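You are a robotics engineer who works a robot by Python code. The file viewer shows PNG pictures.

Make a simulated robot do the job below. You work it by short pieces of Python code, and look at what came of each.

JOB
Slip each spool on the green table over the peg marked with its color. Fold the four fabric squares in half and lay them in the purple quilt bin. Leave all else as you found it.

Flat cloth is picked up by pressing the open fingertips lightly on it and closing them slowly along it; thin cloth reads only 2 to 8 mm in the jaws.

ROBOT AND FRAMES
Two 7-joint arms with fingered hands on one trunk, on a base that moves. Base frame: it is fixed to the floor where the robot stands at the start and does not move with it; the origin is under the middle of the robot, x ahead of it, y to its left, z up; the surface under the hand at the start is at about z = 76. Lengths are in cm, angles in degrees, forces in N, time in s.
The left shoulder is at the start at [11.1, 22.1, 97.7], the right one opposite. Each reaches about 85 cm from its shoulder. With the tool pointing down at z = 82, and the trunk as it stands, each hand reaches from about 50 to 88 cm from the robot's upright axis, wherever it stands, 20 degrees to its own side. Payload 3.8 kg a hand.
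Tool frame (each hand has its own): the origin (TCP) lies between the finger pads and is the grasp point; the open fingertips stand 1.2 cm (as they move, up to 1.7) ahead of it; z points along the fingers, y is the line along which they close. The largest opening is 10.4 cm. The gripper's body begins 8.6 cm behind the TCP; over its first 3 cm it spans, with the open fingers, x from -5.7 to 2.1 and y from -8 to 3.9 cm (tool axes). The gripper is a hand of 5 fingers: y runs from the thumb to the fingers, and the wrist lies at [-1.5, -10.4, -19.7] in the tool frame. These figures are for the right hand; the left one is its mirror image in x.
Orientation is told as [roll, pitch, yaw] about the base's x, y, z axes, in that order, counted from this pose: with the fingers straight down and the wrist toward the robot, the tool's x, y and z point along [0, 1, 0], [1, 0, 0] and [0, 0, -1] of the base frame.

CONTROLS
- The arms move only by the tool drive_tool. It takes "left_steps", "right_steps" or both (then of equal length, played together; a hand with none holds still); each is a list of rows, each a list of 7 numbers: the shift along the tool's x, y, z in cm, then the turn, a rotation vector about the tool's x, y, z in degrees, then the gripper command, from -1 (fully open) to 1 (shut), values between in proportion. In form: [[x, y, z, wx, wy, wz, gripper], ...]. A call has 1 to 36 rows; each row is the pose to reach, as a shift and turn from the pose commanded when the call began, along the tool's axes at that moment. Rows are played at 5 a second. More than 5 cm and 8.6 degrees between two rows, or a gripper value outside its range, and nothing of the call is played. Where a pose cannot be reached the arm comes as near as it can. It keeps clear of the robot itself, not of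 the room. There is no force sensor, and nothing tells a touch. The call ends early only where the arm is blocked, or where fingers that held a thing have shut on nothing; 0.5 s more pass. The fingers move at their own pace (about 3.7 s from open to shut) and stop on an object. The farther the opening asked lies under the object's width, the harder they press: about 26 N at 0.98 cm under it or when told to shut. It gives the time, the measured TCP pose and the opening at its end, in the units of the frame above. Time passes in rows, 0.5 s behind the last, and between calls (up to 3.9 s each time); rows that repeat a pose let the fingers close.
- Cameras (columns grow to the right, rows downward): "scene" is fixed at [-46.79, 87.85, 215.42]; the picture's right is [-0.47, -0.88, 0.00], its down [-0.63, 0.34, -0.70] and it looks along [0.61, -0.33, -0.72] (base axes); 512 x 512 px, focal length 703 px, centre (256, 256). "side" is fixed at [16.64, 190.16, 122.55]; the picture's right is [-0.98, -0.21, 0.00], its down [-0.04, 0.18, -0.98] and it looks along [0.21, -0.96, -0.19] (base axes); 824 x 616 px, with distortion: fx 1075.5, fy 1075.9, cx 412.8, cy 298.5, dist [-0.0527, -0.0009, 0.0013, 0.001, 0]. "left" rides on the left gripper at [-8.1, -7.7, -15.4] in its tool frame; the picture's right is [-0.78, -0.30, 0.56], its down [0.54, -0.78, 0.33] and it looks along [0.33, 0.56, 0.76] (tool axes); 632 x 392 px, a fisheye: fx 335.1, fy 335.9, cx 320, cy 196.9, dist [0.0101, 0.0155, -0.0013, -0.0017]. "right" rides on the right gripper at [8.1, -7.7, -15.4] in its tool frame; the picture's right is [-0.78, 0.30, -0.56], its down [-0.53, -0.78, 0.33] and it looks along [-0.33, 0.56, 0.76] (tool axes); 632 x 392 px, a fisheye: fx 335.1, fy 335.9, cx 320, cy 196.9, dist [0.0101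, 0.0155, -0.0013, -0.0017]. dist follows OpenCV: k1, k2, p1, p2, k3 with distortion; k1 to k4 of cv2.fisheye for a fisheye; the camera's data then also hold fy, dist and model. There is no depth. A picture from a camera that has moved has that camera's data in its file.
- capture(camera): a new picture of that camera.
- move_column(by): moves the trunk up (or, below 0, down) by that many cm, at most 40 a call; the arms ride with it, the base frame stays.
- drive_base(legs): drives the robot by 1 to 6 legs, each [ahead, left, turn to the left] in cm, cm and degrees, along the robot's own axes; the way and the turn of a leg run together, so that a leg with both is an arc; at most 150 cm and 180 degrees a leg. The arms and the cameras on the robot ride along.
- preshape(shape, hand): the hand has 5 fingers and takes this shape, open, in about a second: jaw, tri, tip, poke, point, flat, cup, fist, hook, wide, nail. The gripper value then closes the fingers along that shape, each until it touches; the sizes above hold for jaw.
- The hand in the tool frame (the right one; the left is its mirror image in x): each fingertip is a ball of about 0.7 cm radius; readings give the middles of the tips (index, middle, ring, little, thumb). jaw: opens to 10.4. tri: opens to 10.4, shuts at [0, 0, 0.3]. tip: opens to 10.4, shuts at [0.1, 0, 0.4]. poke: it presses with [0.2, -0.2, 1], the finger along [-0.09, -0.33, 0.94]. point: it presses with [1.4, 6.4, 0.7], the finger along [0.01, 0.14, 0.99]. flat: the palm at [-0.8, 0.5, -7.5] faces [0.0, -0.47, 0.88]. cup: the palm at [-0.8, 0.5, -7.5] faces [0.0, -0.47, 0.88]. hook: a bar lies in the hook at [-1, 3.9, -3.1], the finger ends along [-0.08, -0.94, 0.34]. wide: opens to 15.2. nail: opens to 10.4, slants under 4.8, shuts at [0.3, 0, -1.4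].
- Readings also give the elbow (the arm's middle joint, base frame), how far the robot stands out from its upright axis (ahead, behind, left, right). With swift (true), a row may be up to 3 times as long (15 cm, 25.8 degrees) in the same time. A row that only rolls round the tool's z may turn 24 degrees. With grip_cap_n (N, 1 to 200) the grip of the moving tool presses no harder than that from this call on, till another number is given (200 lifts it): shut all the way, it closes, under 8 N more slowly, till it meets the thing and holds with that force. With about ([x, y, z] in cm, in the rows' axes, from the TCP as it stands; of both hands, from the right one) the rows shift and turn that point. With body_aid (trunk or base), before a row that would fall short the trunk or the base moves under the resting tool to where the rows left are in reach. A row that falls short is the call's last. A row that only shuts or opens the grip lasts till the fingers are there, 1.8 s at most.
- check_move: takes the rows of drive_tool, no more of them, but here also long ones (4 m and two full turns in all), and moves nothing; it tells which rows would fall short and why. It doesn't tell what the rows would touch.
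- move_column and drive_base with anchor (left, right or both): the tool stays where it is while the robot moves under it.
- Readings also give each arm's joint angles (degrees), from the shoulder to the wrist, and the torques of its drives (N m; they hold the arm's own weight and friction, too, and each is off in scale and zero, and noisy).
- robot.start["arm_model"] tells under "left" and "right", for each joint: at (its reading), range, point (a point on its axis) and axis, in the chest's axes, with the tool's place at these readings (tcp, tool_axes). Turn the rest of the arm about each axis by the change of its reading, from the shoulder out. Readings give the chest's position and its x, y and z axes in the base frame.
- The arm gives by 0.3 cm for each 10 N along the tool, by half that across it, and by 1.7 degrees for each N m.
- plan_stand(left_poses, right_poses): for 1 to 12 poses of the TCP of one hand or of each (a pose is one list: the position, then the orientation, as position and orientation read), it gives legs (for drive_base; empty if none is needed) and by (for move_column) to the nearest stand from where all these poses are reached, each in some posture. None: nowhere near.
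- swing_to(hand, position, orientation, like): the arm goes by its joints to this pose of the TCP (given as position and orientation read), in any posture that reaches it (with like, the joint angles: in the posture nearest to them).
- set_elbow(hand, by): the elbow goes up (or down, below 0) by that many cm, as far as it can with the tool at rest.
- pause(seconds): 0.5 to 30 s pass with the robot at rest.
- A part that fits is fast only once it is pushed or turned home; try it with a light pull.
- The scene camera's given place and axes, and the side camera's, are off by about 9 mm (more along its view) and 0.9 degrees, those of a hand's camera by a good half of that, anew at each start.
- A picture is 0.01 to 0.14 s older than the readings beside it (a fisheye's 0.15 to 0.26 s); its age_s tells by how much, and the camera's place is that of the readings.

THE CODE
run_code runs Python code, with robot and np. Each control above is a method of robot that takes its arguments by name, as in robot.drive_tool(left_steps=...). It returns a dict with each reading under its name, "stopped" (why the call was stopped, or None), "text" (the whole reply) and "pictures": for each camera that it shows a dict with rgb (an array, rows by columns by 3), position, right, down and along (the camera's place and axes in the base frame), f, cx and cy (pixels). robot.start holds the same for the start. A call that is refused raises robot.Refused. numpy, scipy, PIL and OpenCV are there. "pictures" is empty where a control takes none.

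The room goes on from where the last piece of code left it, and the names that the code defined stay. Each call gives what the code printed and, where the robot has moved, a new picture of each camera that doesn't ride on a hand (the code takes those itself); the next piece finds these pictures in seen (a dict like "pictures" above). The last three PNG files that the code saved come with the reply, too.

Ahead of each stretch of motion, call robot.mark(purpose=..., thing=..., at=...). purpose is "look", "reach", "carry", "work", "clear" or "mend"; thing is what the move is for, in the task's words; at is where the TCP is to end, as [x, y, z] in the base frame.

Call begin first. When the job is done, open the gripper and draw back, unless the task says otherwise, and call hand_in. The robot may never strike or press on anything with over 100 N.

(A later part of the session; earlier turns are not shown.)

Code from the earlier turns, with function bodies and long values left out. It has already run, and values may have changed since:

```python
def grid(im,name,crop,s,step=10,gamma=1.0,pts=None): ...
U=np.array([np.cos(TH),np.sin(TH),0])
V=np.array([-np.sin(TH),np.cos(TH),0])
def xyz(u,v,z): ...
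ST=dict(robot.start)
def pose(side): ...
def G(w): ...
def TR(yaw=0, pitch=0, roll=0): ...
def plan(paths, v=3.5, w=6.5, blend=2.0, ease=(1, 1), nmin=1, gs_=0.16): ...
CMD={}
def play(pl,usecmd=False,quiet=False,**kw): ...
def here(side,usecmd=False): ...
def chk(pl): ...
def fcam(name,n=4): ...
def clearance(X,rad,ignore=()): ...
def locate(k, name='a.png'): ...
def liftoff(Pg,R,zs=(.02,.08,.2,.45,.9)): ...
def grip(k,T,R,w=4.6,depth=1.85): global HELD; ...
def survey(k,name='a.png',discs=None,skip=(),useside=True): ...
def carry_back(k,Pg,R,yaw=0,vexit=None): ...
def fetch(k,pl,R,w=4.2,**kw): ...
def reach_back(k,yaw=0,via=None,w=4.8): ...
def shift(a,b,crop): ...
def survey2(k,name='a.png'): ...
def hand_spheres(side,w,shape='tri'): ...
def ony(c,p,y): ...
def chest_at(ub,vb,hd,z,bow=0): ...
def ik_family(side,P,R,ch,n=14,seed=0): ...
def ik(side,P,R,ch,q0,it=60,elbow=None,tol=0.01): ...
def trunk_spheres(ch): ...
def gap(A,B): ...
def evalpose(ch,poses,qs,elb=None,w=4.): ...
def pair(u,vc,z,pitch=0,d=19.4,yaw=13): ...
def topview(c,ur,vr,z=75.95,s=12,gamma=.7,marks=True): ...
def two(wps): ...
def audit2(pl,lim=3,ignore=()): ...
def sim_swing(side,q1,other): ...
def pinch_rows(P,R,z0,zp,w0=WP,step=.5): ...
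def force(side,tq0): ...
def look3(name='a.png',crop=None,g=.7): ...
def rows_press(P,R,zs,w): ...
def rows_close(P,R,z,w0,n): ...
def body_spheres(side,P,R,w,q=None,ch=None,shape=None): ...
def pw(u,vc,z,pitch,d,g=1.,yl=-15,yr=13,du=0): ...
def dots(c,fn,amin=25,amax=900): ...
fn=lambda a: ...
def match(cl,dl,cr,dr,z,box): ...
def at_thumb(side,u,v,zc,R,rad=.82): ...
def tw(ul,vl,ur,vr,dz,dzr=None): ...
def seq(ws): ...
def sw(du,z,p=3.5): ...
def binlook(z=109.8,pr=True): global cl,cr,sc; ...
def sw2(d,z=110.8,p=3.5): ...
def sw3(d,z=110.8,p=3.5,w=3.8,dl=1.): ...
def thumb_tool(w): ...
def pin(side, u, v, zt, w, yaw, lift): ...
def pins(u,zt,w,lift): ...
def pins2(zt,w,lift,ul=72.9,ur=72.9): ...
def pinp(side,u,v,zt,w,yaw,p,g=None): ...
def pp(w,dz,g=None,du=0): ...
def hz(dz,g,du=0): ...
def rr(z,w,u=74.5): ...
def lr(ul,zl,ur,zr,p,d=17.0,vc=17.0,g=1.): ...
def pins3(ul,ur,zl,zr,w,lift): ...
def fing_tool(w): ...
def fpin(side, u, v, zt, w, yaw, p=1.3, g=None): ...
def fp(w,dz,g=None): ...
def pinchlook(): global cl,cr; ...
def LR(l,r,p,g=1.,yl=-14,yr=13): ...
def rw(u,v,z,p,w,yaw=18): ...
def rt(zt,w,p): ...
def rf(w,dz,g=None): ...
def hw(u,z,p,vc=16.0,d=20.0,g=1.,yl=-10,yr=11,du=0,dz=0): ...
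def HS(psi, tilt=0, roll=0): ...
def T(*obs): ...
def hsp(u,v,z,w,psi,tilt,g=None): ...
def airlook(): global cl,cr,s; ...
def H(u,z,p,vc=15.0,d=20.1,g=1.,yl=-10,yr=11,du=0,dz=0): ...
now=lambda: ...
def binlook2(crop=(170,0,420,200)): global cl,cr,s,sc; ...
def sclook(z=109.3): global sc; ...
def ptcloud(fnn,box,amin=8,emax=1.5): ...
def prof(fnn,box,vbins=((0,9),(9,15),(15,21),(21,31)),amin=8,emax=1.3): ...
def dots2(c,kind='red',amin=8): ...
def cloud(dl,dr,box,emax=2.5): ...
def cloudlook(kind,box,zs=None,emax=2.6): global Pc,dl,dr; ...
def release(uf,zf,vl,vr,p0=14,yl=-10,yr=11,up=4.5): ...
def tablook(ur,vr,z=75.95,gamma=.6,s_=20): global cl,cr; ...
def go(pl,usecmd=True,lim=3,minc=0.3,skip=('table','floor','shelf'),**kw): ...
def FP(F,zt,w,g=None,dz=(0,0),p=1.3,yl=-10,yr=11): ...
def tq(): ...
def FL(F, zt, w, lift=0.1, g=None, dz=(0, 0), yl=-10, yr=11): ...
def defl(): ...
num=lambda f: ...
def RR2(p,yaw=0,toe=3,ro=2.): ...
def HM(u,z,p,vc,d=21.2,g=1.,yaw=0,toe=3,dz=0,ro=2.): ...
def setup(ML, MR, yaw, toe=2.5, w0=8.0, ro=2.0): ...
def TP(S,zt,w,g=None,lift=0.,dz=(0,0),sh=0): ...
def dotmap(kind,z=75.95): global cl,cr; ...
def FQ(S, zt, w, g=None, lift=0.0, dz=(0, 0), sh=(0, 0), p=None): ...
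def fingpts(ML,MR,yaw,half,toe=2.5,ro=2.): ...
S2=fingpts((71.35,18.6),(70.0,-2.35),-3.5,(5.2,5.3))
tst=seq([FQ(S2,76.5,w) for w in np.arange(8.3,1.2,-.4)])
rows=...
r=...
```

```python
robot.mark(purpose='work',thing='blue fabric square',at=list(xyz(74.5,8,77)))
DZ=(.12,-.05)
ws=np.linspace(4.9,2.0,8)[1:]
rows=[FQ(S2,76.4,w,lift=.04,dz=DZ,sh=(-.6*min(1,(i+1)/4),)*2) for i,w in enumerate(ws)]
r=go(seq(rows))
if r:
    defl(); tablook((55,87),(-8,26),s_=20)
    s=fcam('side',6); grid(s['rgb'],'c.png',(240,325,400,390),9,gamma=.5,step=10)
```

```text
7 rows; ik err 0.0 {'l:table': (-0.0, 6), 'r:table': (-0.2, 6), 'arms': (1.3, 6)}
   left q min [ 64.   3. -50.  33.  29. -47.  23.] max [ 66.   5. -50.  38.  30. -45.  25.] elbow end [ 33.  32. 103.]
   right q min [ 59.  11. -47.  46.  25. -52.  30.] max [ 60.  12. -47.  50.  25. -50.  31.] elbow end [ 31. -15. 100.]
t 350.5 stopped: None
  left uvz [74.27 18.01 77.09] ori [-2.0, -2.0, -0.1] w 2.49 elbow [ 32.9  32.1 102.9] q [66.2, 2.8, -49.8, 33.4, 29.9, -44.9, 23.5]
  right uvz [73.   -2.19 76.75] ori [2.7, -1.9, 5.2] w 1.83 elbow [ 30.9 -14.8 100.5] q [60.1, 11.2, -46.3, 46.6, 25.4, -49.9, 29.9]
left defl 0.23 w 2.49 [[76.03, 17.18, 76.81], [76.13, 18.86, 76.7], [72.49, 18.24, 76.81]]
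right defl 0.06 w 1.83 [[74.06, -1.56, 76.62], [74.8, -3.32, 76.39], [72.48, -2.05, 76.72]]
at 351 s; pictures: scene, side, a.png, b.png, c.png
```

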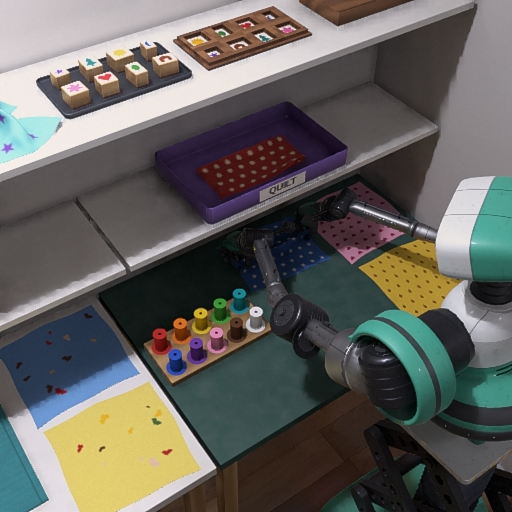

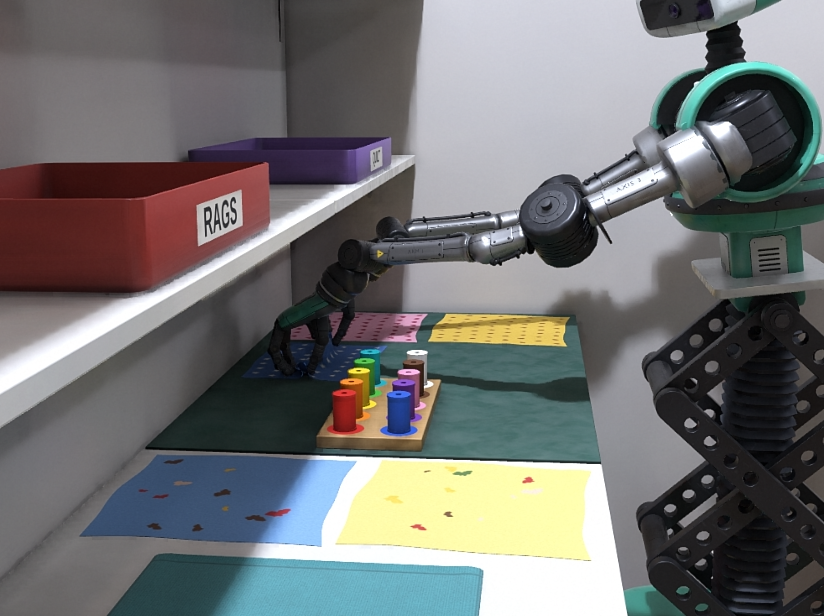

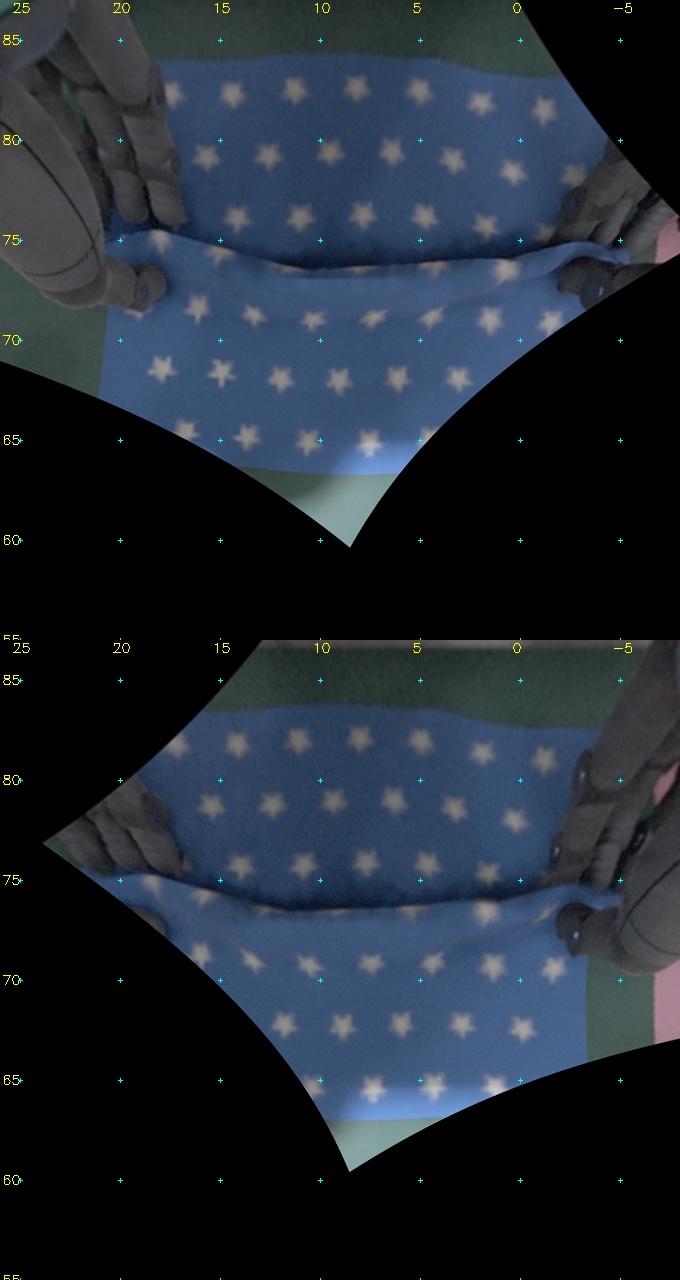

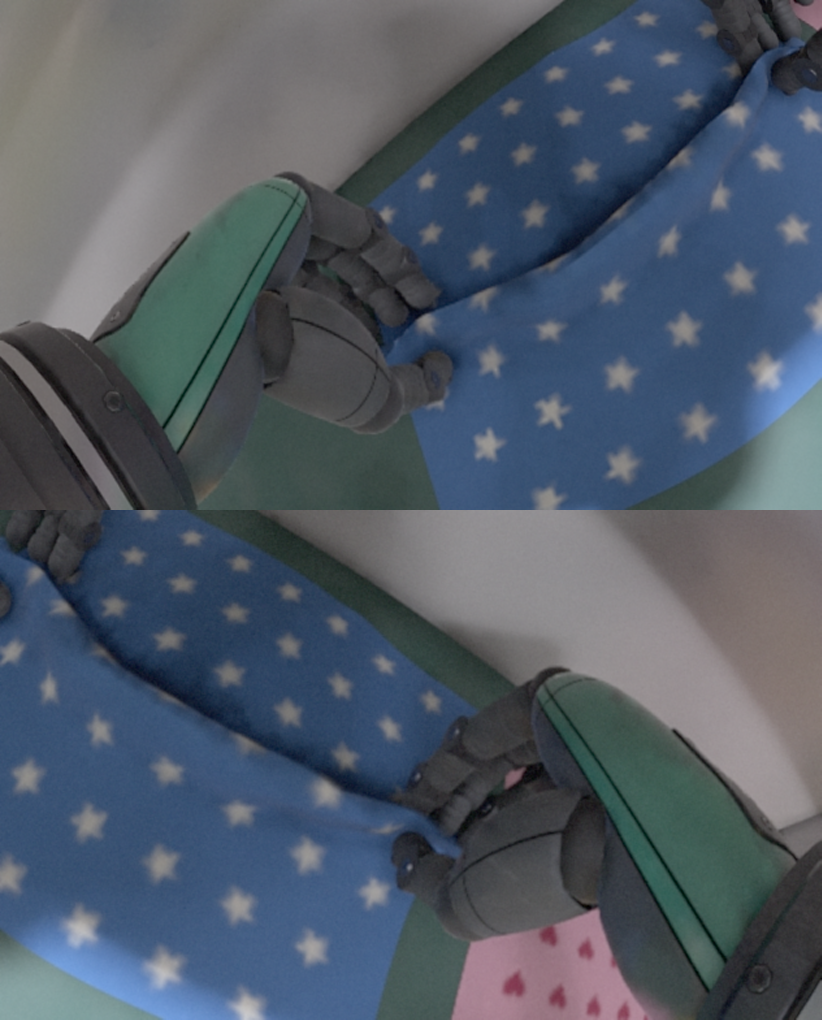

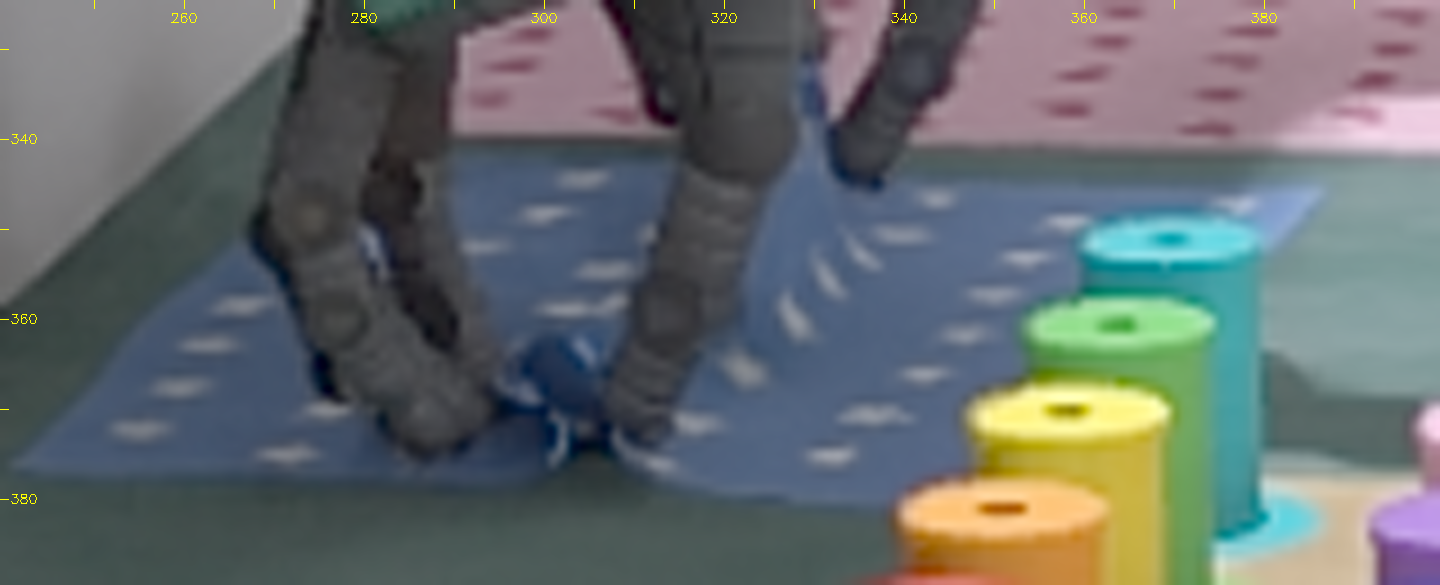

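```python
RLb,RRb=CMD['left'][1],CMD['right'][1]
def tc(ul,zl,ur,zr,g,vl=18.1,vr=-2.17): return ((xyz(ul,vl,zl),RLb,g),(xyz(ur,vr,zr),RRb,g))
rows=[tc(73.95,77.0,72.95,76.85,G(1.6),18.05),tc(73.6,77.1,72.8,76.95,G(1.2)),tc(73.35,77.15,72.7,77.0,1.),tc(73.3,77.2,72.7,77.05,1.)]
r=go(seq(rows))
if r:
    defl()
    r=play(seq([tc(73.3,77.2+d,72.7,77.05+d,1.) for d in (.3,.8,1.5,2.4,3.2)]),usecmd=True); defl()
    tablook((55,87),(-8,26),s_=20)
    s=fcam('side',6); grid(s['rgb'],'c.png',(240,315,400,390),9,gamma=.5,step=10)
```

```text
4 rows; ik err 0.0 {'l:table': (0.1, 0), 'r:table': (-0.1, 0), 'arms': (1.1, 0)}
   left q min [ 64.   4. -50.  35.  29. -48.  24.] max [ 66.   6. -50.  41.  30. -46.  26.] elbow end [ 32.  34. 102.]
   right q min [ 60.  11. -46.  47.  25. -51.  30.] max [ 60.  12. -46.  49.  25. -50.  31.] elbow end [ 31. -15. 100.]
t 352.4 stopped: None
  left uvz [73.41 17.91 77.45] ori [-1.9, -2.0, -0.1] w 0.0 elbow [ 32.4  33.5 101.9] q [64.0, 5.5, -50.2, 40.6, 28.4, -47.9, 26.3]
  right uvz [72.69 -2.23 77.06] ori [2.7, -1.8, 5.1] w 0.0 elbow [ 30.7 -15.3 100.2] q [59.5, 12.1, -46.2, 48.7, 25.3, -51.1, 30.4]
left defl 0.25 w 0.0 [[74.11, 17.23, 77.09], [74.12, 18.93, 77.01], [72.71, 17.98, 77.12]]
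right defl 0.01 w 0.0 [[73.39, -1.5, 76.58], [73.37, -3.27, 76.61], [71.9, -2.18, 76.61]]
t 353.8 stopped: None
  left uvz [73.41 17.9  80.69] ori [-2.0, -2.0, -0.1] w 0.0 elbow [ 32.5  34.7 102.2] q [64.5, 7.8, -49.2, 47.0, 28.5, -53.3, 27.1]
  right uvz [72.68 -2.16 80.17] ori [2.7, -1.7, 5.1] w 0.0 elbow [ 30.9 -16.1 100.7] q [60.3, 13.7, -45.2, 53.9, 25.8, -56.1, 30.7]
left defl 0.29 w 0.0 [[73.9, 17.14, 80.22], [73.68, 18.74, 80.19], [72.73, 17.98, 80.31]]
right defl -0.08 w 0.0 [[73.39, -1.43, 79.68], [73.29, -3.24, 79.63], [71.94, -2.3, 79.76]]
at 354 s; pictures: scene, side, a.png, b.png, c.png
```

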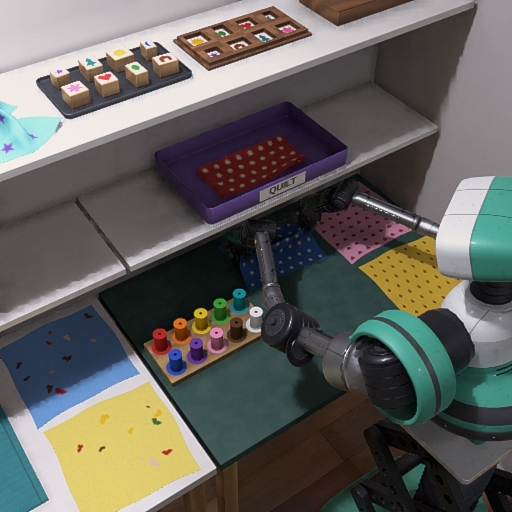

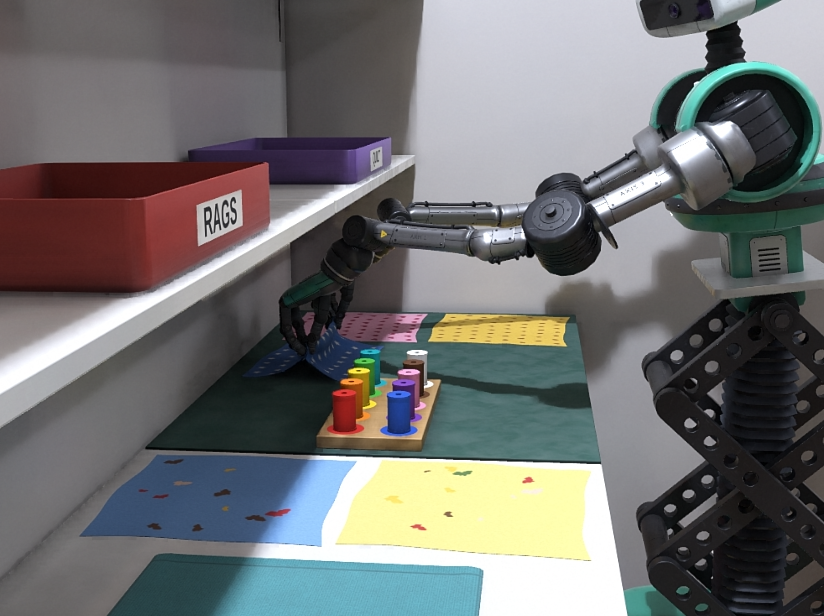

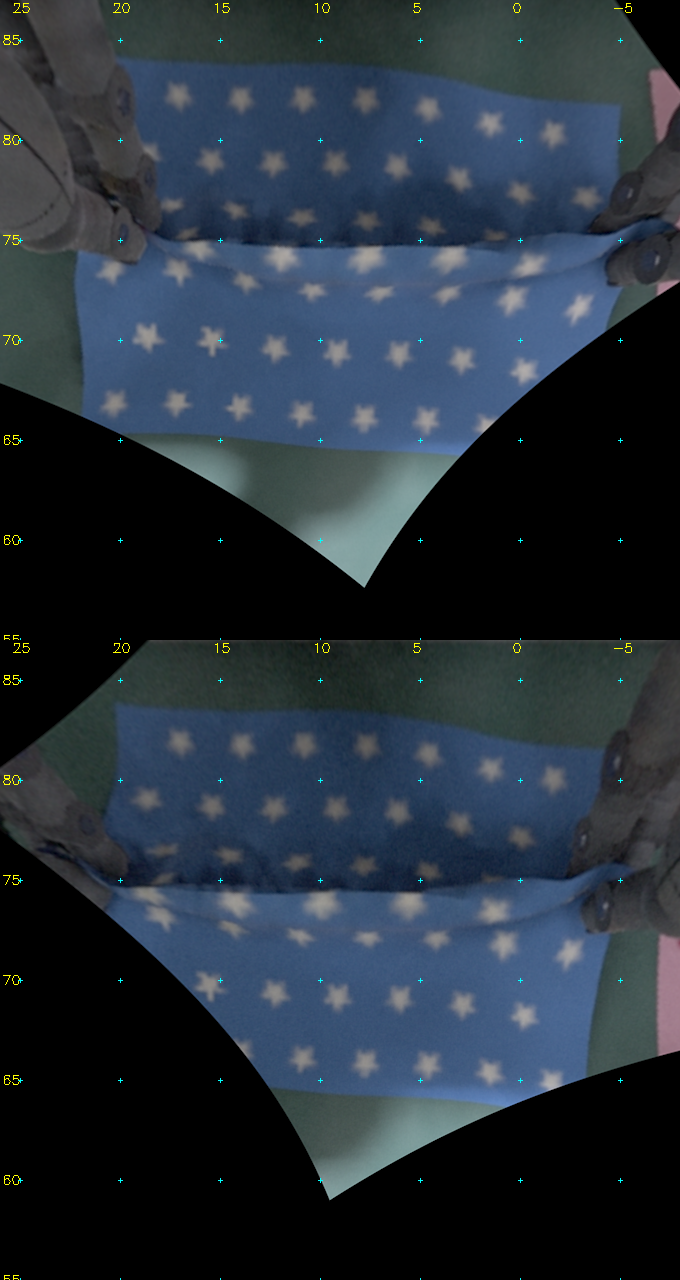

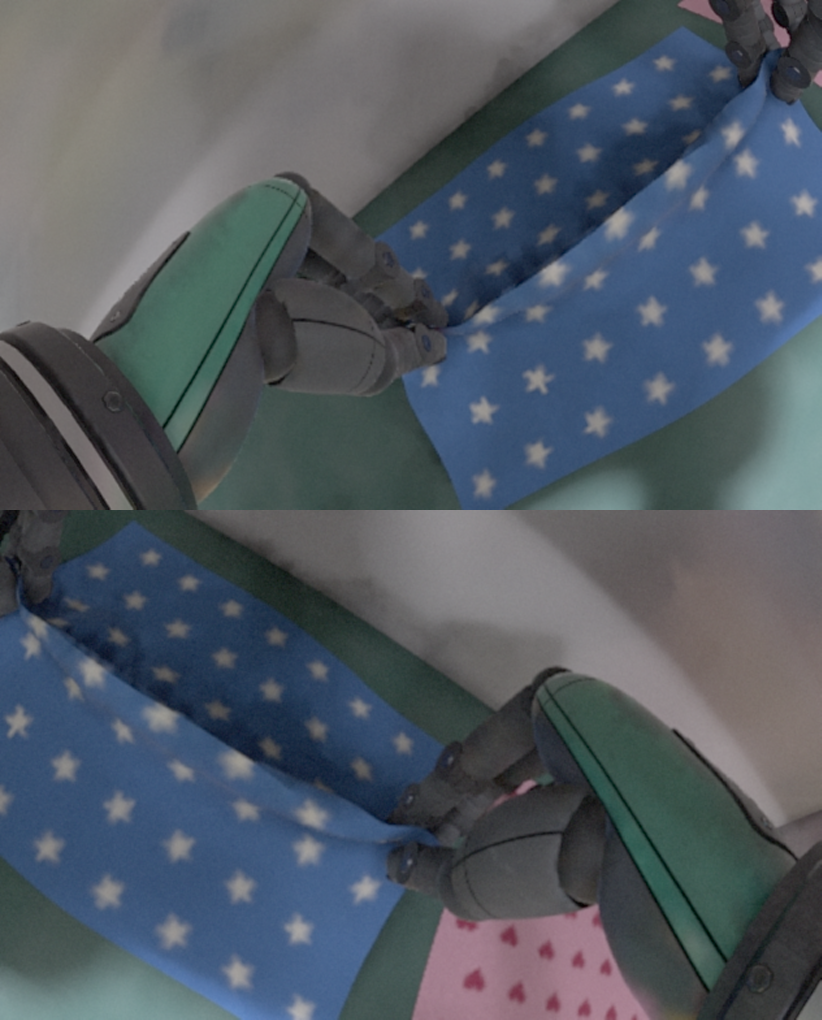

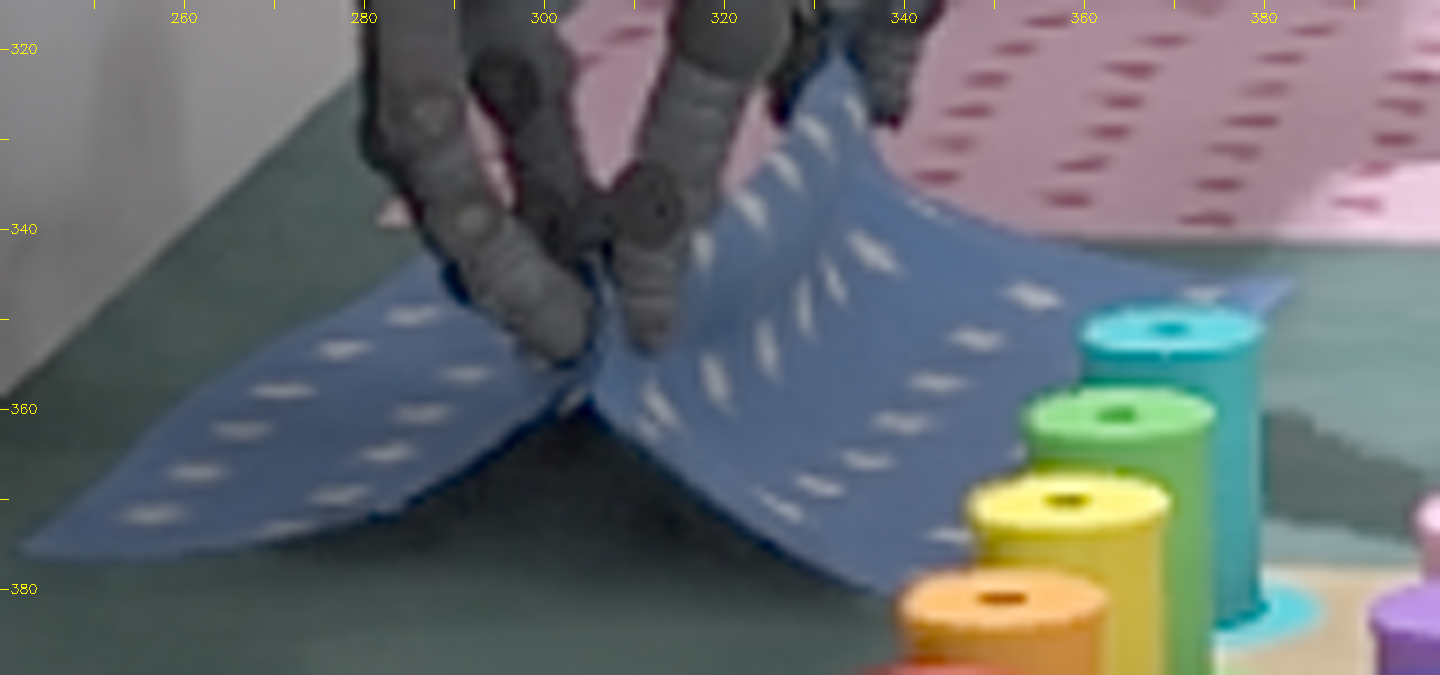

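```python
robot.mark(purpose='mend',thing='blue fabric square',at=list(xyz(74.8,18,77)))
CMD['left']=(CMD['left'][0]+np.array([0,0,.25])+.1*U-.15*V,CMD['left'][1])
SL={'left':(np.array([72.6,18.1]),-6.,-2.),'right':S2['right']}
rr=lambda z:(xyz(72.7,-2.17,z),RRb,1.)
ll=lambda z,w,g=None,lift=0.:TP(SL,z,w,g,lift)[0]
rows=[(ll(79.6,0,1.),rr(79.7)),(ll(78.5,0,1.),rr(78.7)),(ll(77.5,0,1.),rr(77.8)),(ll(76.85,0,1.),rr(77.3)),(ll(76.55,.55,None,.1),rr(77.2)),(ll(76.5,1.1,None,.2),rr(77.2)),(ll(76.5,1.65,None,.2),rr(77.2)),(ll(76.48,2.1,None,.05),rr(77.2))]
r=go(seq(rows))
if r:
    defl(); tablook((55,87),(-8,26),s_=20)
    s=fcam('side',6); grid(s['rgb'],'c.png',(240,315,400,390),9,gamma=.5,step=10)
```

```text
8 rows; ik err 0.0 {'l:table': (-0.1, 7), 'r:table': (0.3, 7), 'arms': (1.1, 7)}
   left q min [ 63.   2. -50.  31.  27. -52.  23.] max [ 67.   7. -49.  45.  30. -44.  27.] elbow end [ 33.  31. 103.]
   right q min [ 59.  12. -46.  49.  25. -55.  31.] max [ 60.  13. -45.  53.  25. -51.  31.] elbow end [ 31. -15. 100.]
t 355.9 stopped: None
  left uvz [74.45 17.86 76.97] ori [-1.9, -2.5, -0.4] w 2.65 elbow [ 33.   31.7 103. ] q [66.3, 2.0, -48.9, 32.2, 29.2, -43.9, 22.8]
  right uvz [72.69 -2.21 77.23] ori [2.8, -1.8, 5.2] w 0.0 elbow [ 30.7 -15.3 100.2] q [59.3, 12.0, -45.5, 49.1, 25.0, -51.5, 30.2]
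left defl 0.15 w 2.65 [[76.12, 17.01, 76.67], [76.31, 18.72, 76.67], [72.48, 18.02, 76.77]]
right defl 0.03 w 0.0 [[73.39, -1.47, 76.75], [73.3, -3.29, 76.69], [71.96, -2.22, 76.81]]
at 356 s; pictures: scene, side, a.png, b.png, c.png
```

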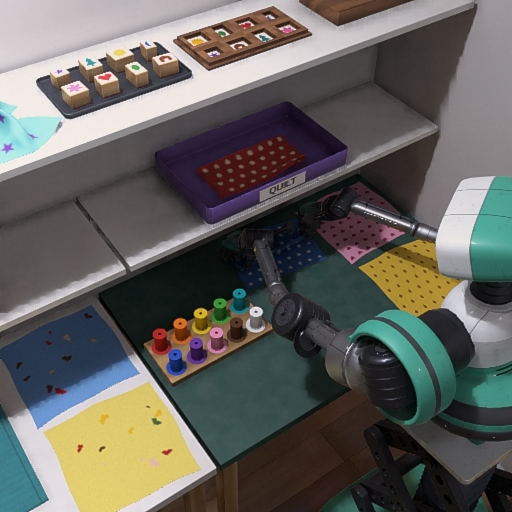

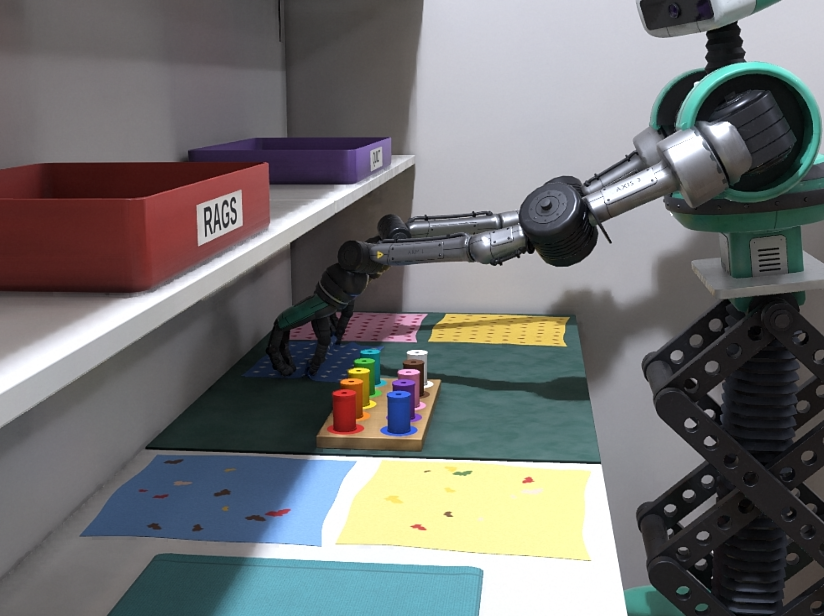

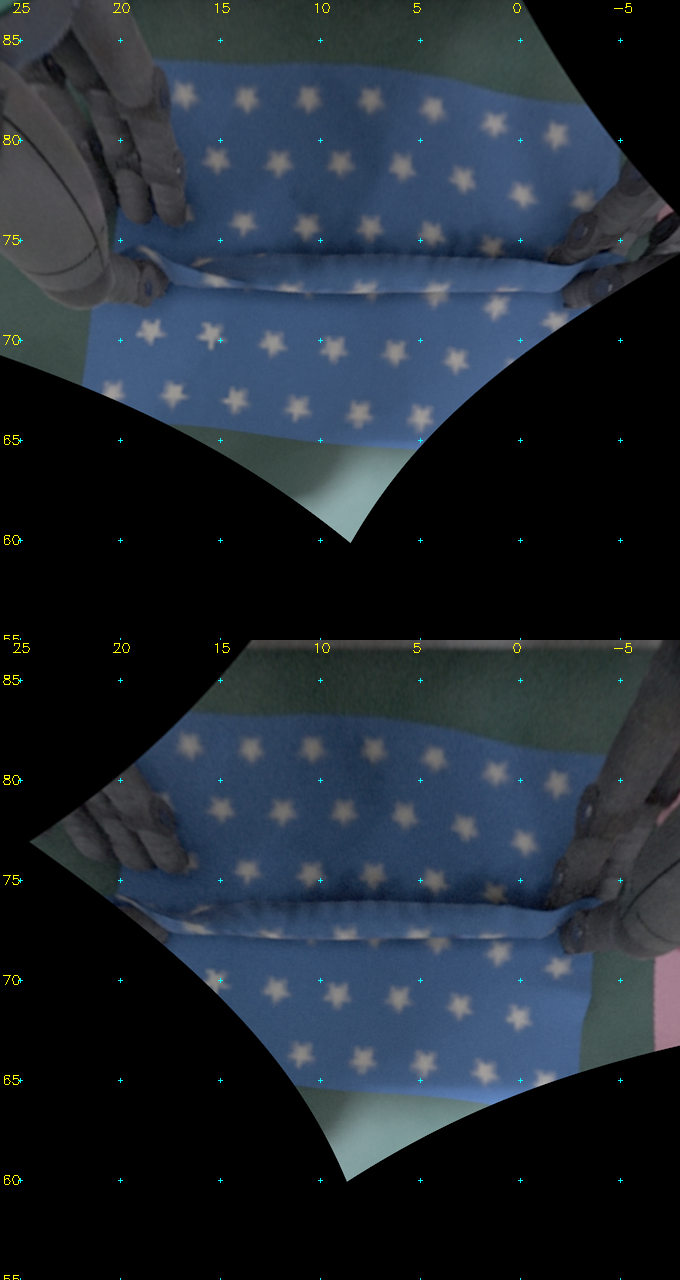

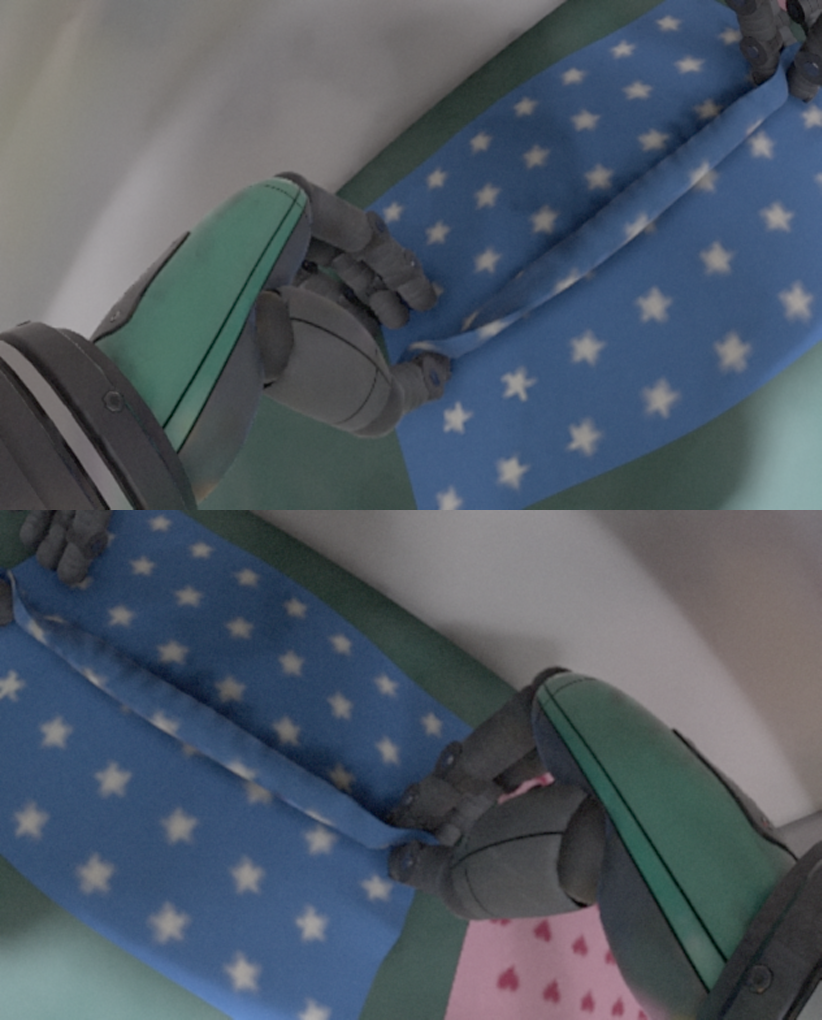

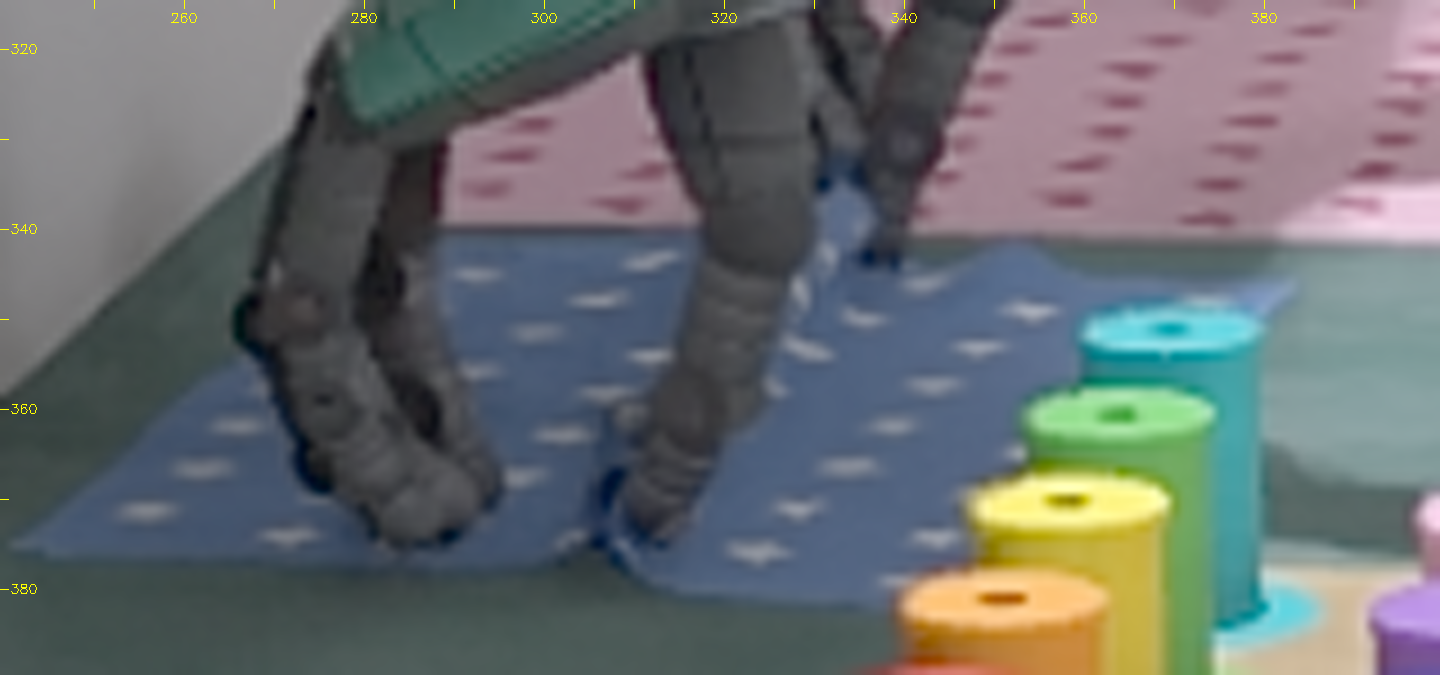

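```python
S3={'left':(np.array([77.3,17.6]),-6.,-2.),'right':S2['right']}
fl=lambda z,w,p,sh=0,g=None:FQ(S3,z,w,g,sh=(sh,0),p=p)[0]
rows=[fl(76.33,2.15,3.5,-1.0),fl(76.33,2.15,4,-.5),fl(76.33,2.15,4.5,0),fl(76.33,1.8,5),fl(76.33,1.45,5.5),fl(76.38,1.2,6),fl(76.45,.6,6.5,0,1.),fl(76.55,.1,7,0,1.),fl(76.7,.1,7,0,1.)]
r=go({'left':rows})
if r:
    defl(); tablook((55,87),(-8,26),s_=20)
    s=fcam('side',6); grid(s['rgb'],'c.png',(240,315,400,390),9,gamma=.5,step=10)
```

```text
9 rows; ik err 0.0 {'l:table': (-0.2, 4), 'arms': (1.2, 0)}
   left q min [ 66.  -3. -49.  19.  28. -43.  20.] max [ 70.   2. -48.  33.  29. -34.  24.] elbow end [ 34.  29. 105.]
t 358.3 stopped: None
  left uvz [76.47 17.68 77.13] ori [-1.9, -7.3, -0.2] w 0.71 elbow [ 33.4  30.  104.2] q [68.7, -1.6, -48.7, 23.1, 28.3, -35.1, 21.8]
left defl 0.05 w 0.71 [[77.37, 16.95, 76.99], [77.53, 18.64, 76.87], [76.07, 17.66, 76.97]]
right defl 0.02 w 0.0 [[73.41, -1.48, 76.74], [73.32, -3.3, 76.68], [71.98, -2.22, 76.8]]
at 358 s; pictures: scene, side, a.png, b.png, c.png
```

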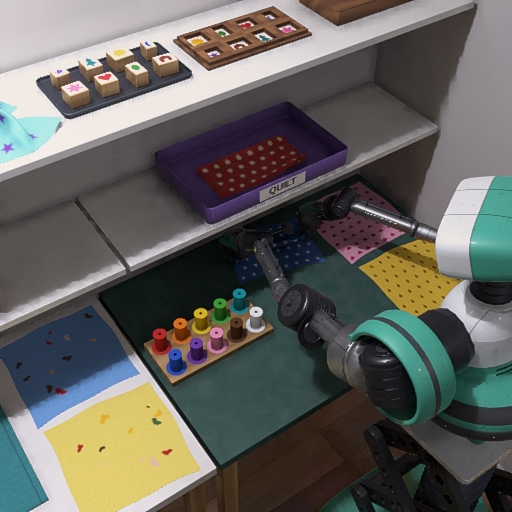

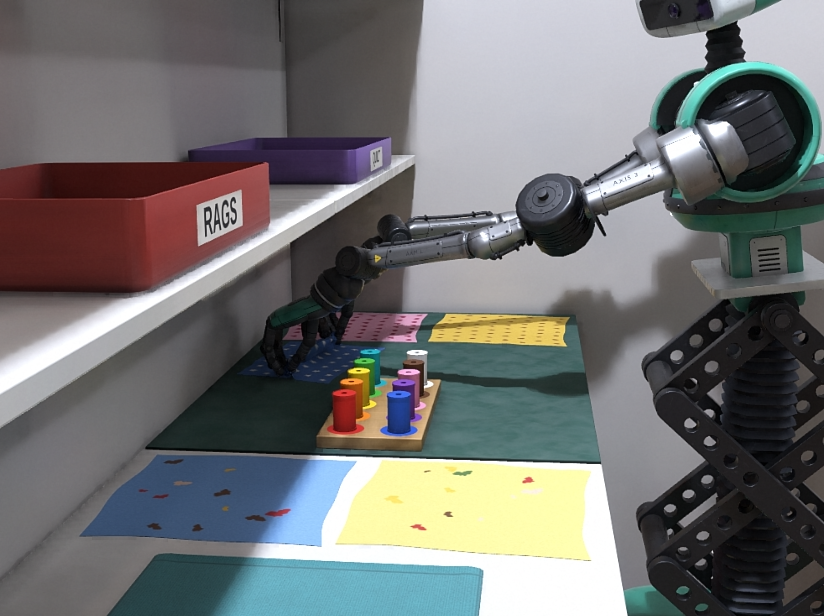

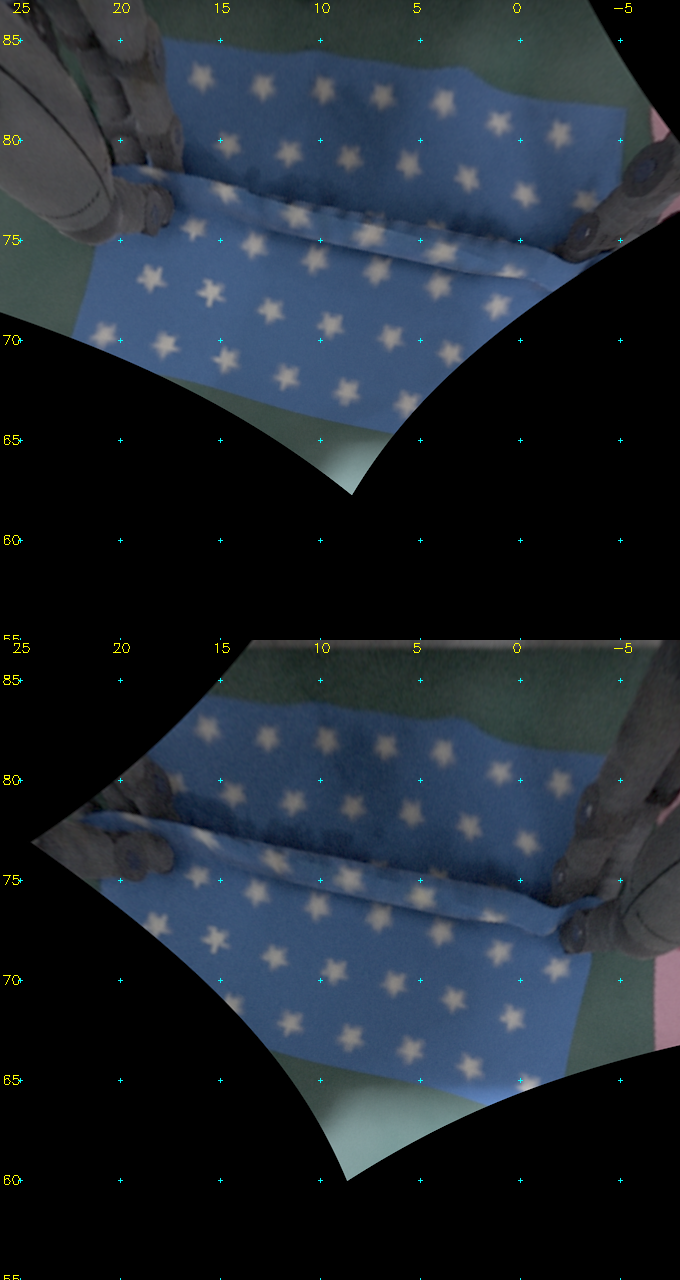

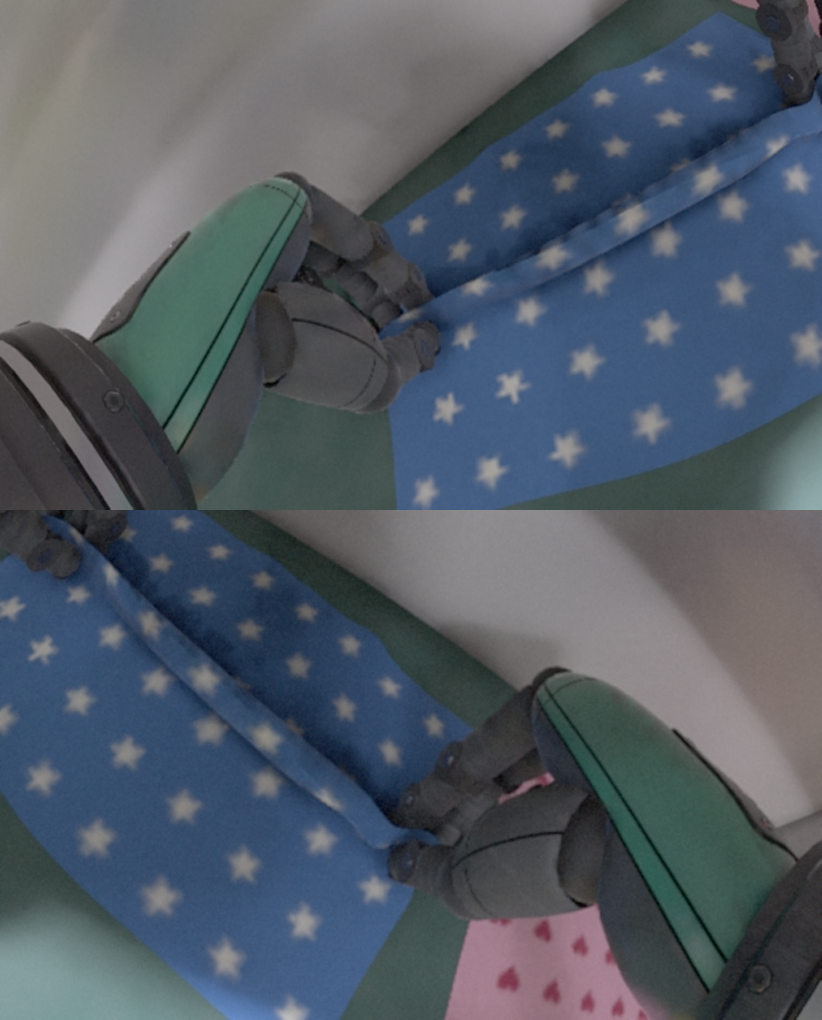

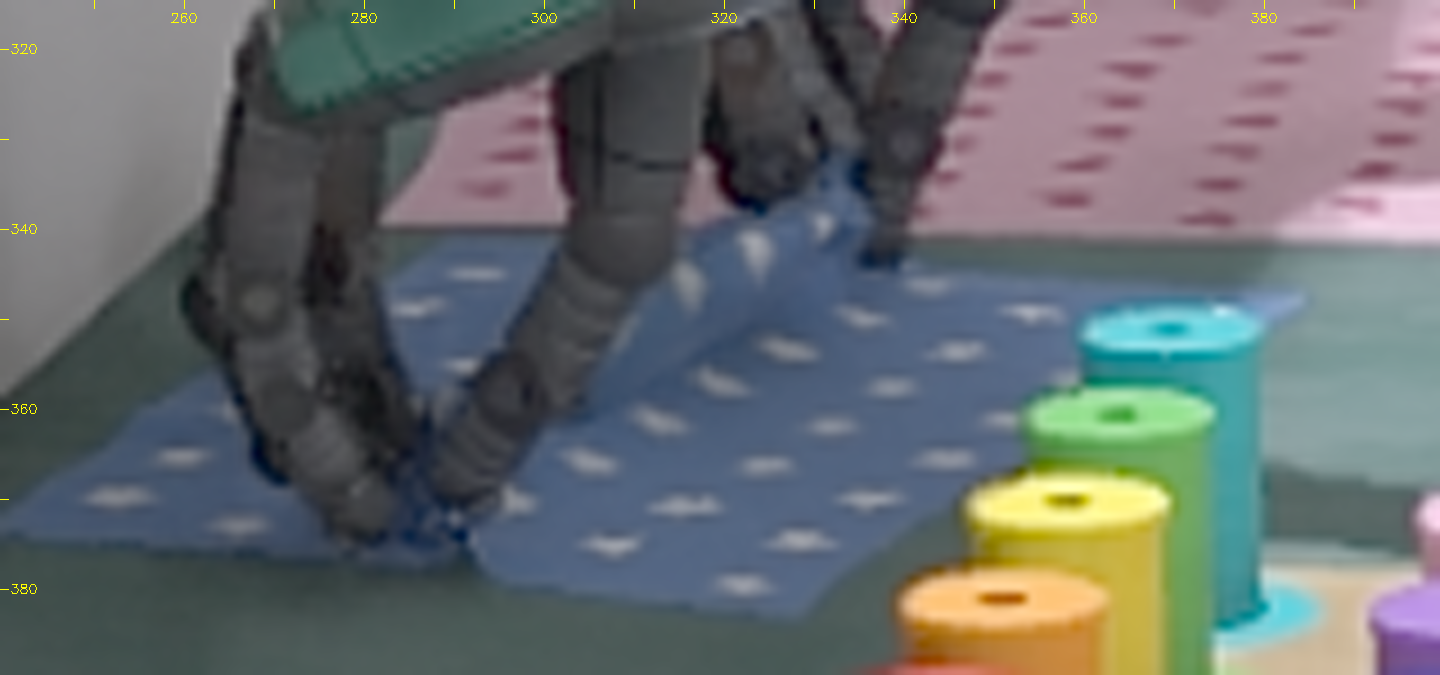

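```python
robot.mark(purpose='work',thing='blue fabric square',at=list(xyz(56,10.5,93)))
D=20.4
def HC(u,z,p,vc,yaw=0,toe=6,d=None,g=1.,dz=0,ro=1.): return HM(u,z,p,vc,d or D,g,yaw,toe,dz,ro)
pl=plan(two([now(),HC(74.3,80.2,7,7.8,-8,3.5,20.3,ro=2),HC(72,84.6,14,8.1,-4,5),HC(66,88.8,20,8.8,-1),HC(56,93,21,10.5)]),v=[.9,1.5,2.2,2.6],w=4,blend=1.2)
r=go(pl)
if r:
    s,cl,cr=look3('a.png',crop=(300,190,520,386)); print(ST['left_grip_width'],ST['right_grip_width'])
    s=fcam('side',6); grid(s['rgb'],'c.png',(370,250,470,350),9,gamma=.5,step=10)
```

```text
17 rows; ik err 0.0 {'l:table': (0.6, 0), 'r:table': (0.7, 0), 'r:wall': (-0.1, 16), 'arms': (1.2, 0)}
   left q min [ 38.  -1. -48.  25.   9. -74.  17.] max [ 69.  38. -43. 123.  32. -36.  50.] elbow end [21. 49. 97.]
   right q min [ 38.  12. -46.  50.  11. -72.  32.] max [ 59.  39. -42. 123.  23. -52.  49.] elbow end [ 21. -28.  97.]
NOT PLAYED: close {'r:wall': (-0.1, 16)}
at 358 s; pictures: scene, side
```

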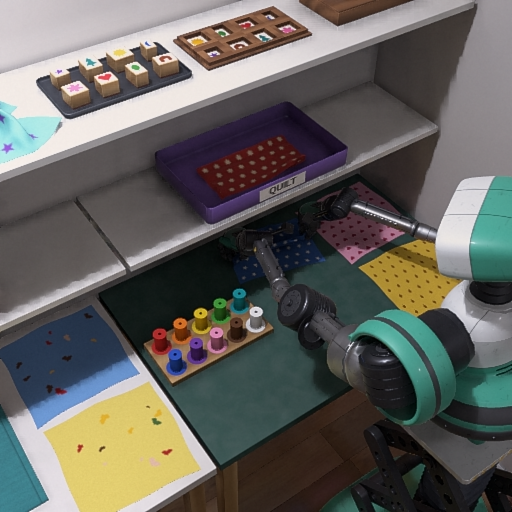

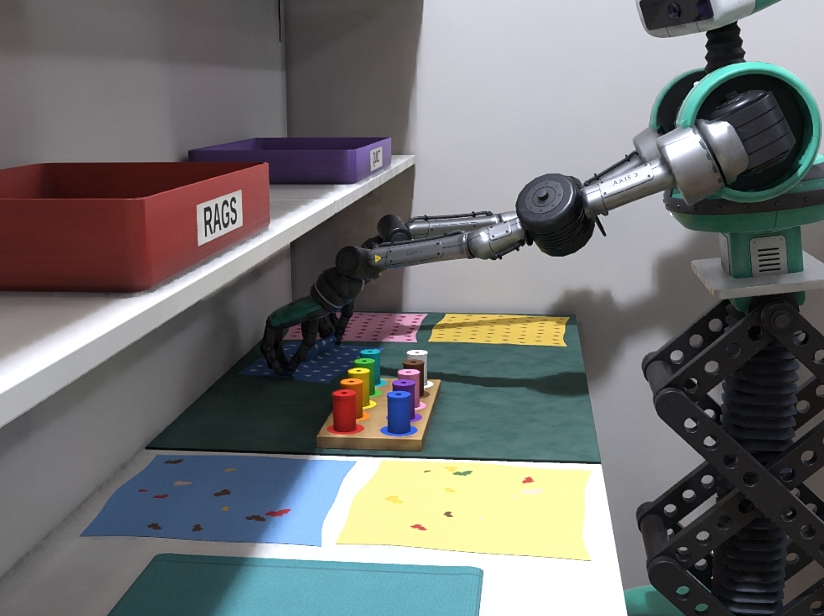

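```python
base=[now(),HC(74.3,80.2,7,7.8,-8,3.5,20.3,ro=2),HC(72,84.6,14,8.1,-4,5)]
for nm,ws in {'a':[HC(66,89.5,21,10,-1),HC(57,95,22,15),HC(54.5,105,25,15.5),HC(54.5,116,30,15.5),HC(58,124,40,15.5),HC(79,124,40,15.5)],
              'b':[HC(66,89.5,21,10,-1,5),HC(57,95,20,16,-2,5),HC(54.5,105,22,17,-2,5),HC(54.5,116,28,17,-2,5),HC(58,124,40,16.5),HC(79,124,40,15.5)]}.items():
    pl=plan(two(base+ws),v=[.9,1.5,2.2,2.6,3,3,3,3],w=4,blend=1.5); print(nm); audit2(pl,4)
```

```text
a
34 rows; ik err 0.0 {'l:shelf': (2.3, 17), 'l:table': (0.6, 0), 'l:binF': (3.6, 18), 'l:binfloor': (3.6, 18), 'r:shelf': (2.3, 17), 'r:table': (0.7, 0), 'r:wall': (3.5, 13), 'r:binF': (3.6, 18), 'r:binfloor': (3.6, 18), 'arms': (1.2, 0)}
   left q min [ 38.  -1. -48.  25.  12. -90.  17.] max [ 85.  47. -28. 133.  32. -36.  48.] elbow end [ 35.  41. 113.]
   right q min [ 44.   7. -46.  51.   7. -99.  29.] max [ 88.  31. -36. 127.  23. -52.  49.] elbow end [ 36. -13. 114.]
b
34 rows; ik err 0.0 {'l:shelf': (1.7, 17), 'l:table': (0.6, 0), 'l:binF': (3.0, 18), 'l:binfloor': (3.0, 18), 'r:shelf': (2.6, 17), 'r:table': (0.7, 0), 'r:binF': (3.9, 18), 'r:binfloor': (3.9, 18), 'arms': (1.2, 0)}
   left q min [ 39.  -1. -48.  25.  11. -88.  17.] max [ 86.  49. -26. 131.  38. -36.  46.] elbow end [ 35.  42. 113.]
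   right q min [  45.    7.  -47.   51.    5. -105.   28.] max [ 87.  30. -36. 124.  23. -52.  51.] elbow end [ 36. -13. 114.]
at 358 s; pictures: none, as the robot has not moved
```

```python
robot.mark(purpose='carry',thing='blue fabric square',at=list(xyz(54.3,15.5,112)))
pl=plan(two(base+[HC(66,89.5,21,10,-1),HC(57,95,22,15),HC(54.3,104,25,15.5),HC(54.3,112,28,15.5)]),v=[.9,1.5,2.0,2.4,2.8,2.8],w=4,blend=1.5)
r=go(pl)
if r:
    s,cl,cr=look3('a.png',crop=(310,90,530,286)); print(ST['left_grip_width'],ST['right_grip_width'])
    s=fcam('side',6); grid(s['rgb'],'c.png',(380,140,470,240),9,gamma=.5,step=10)
    sc=fcam('scene',6); grid(sc['rgb'],'b.png',(230,170,350,280),8,gamma=.6)
```

```text
24 rows; ik err 0.0 {'l:shelf': (2.5, 18), 'l:table': (0.6, 0), 'r:shelf': (2.5, 18), 'r:table': (0.7, 0), 'arms': (1.2, 0)}
   left q min [ 38.  -1. -48.  25.  12. -88.  17.] max [ 69.  48. -28. 133.  32. -36.  48.] elbow end [ 25.  52. 104.]
   right q min [ 44.  12. -46.  51.   7. -97.  32.] max [ 60.  31. -39. 128.  23. -52.  49.] elbow end [ 30. -21. 102.]
t 363.5 stopped: None
  left uvz [ 54.14  25.64 112.07] ori [-1.1, -28.0, -0.2] w 0.62 elbow [ 24.6  54.1 105.9] q [59.4, 49.4, -33.2, 132.7, 33.9, -85.3, 49.0]
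  right uvz [ 54.3    5.34 111.97] ori [0.9, -27.8, 12.0] w 0.0 elbow [ 29.9 -21.7 102.1] q [61.1, 24.5, -39.3, 126.7, 16.3, -97.5, 45.2]
0.62 0.0
at 364 s; pictures: scene, side, a.png, c.png, b.png
```

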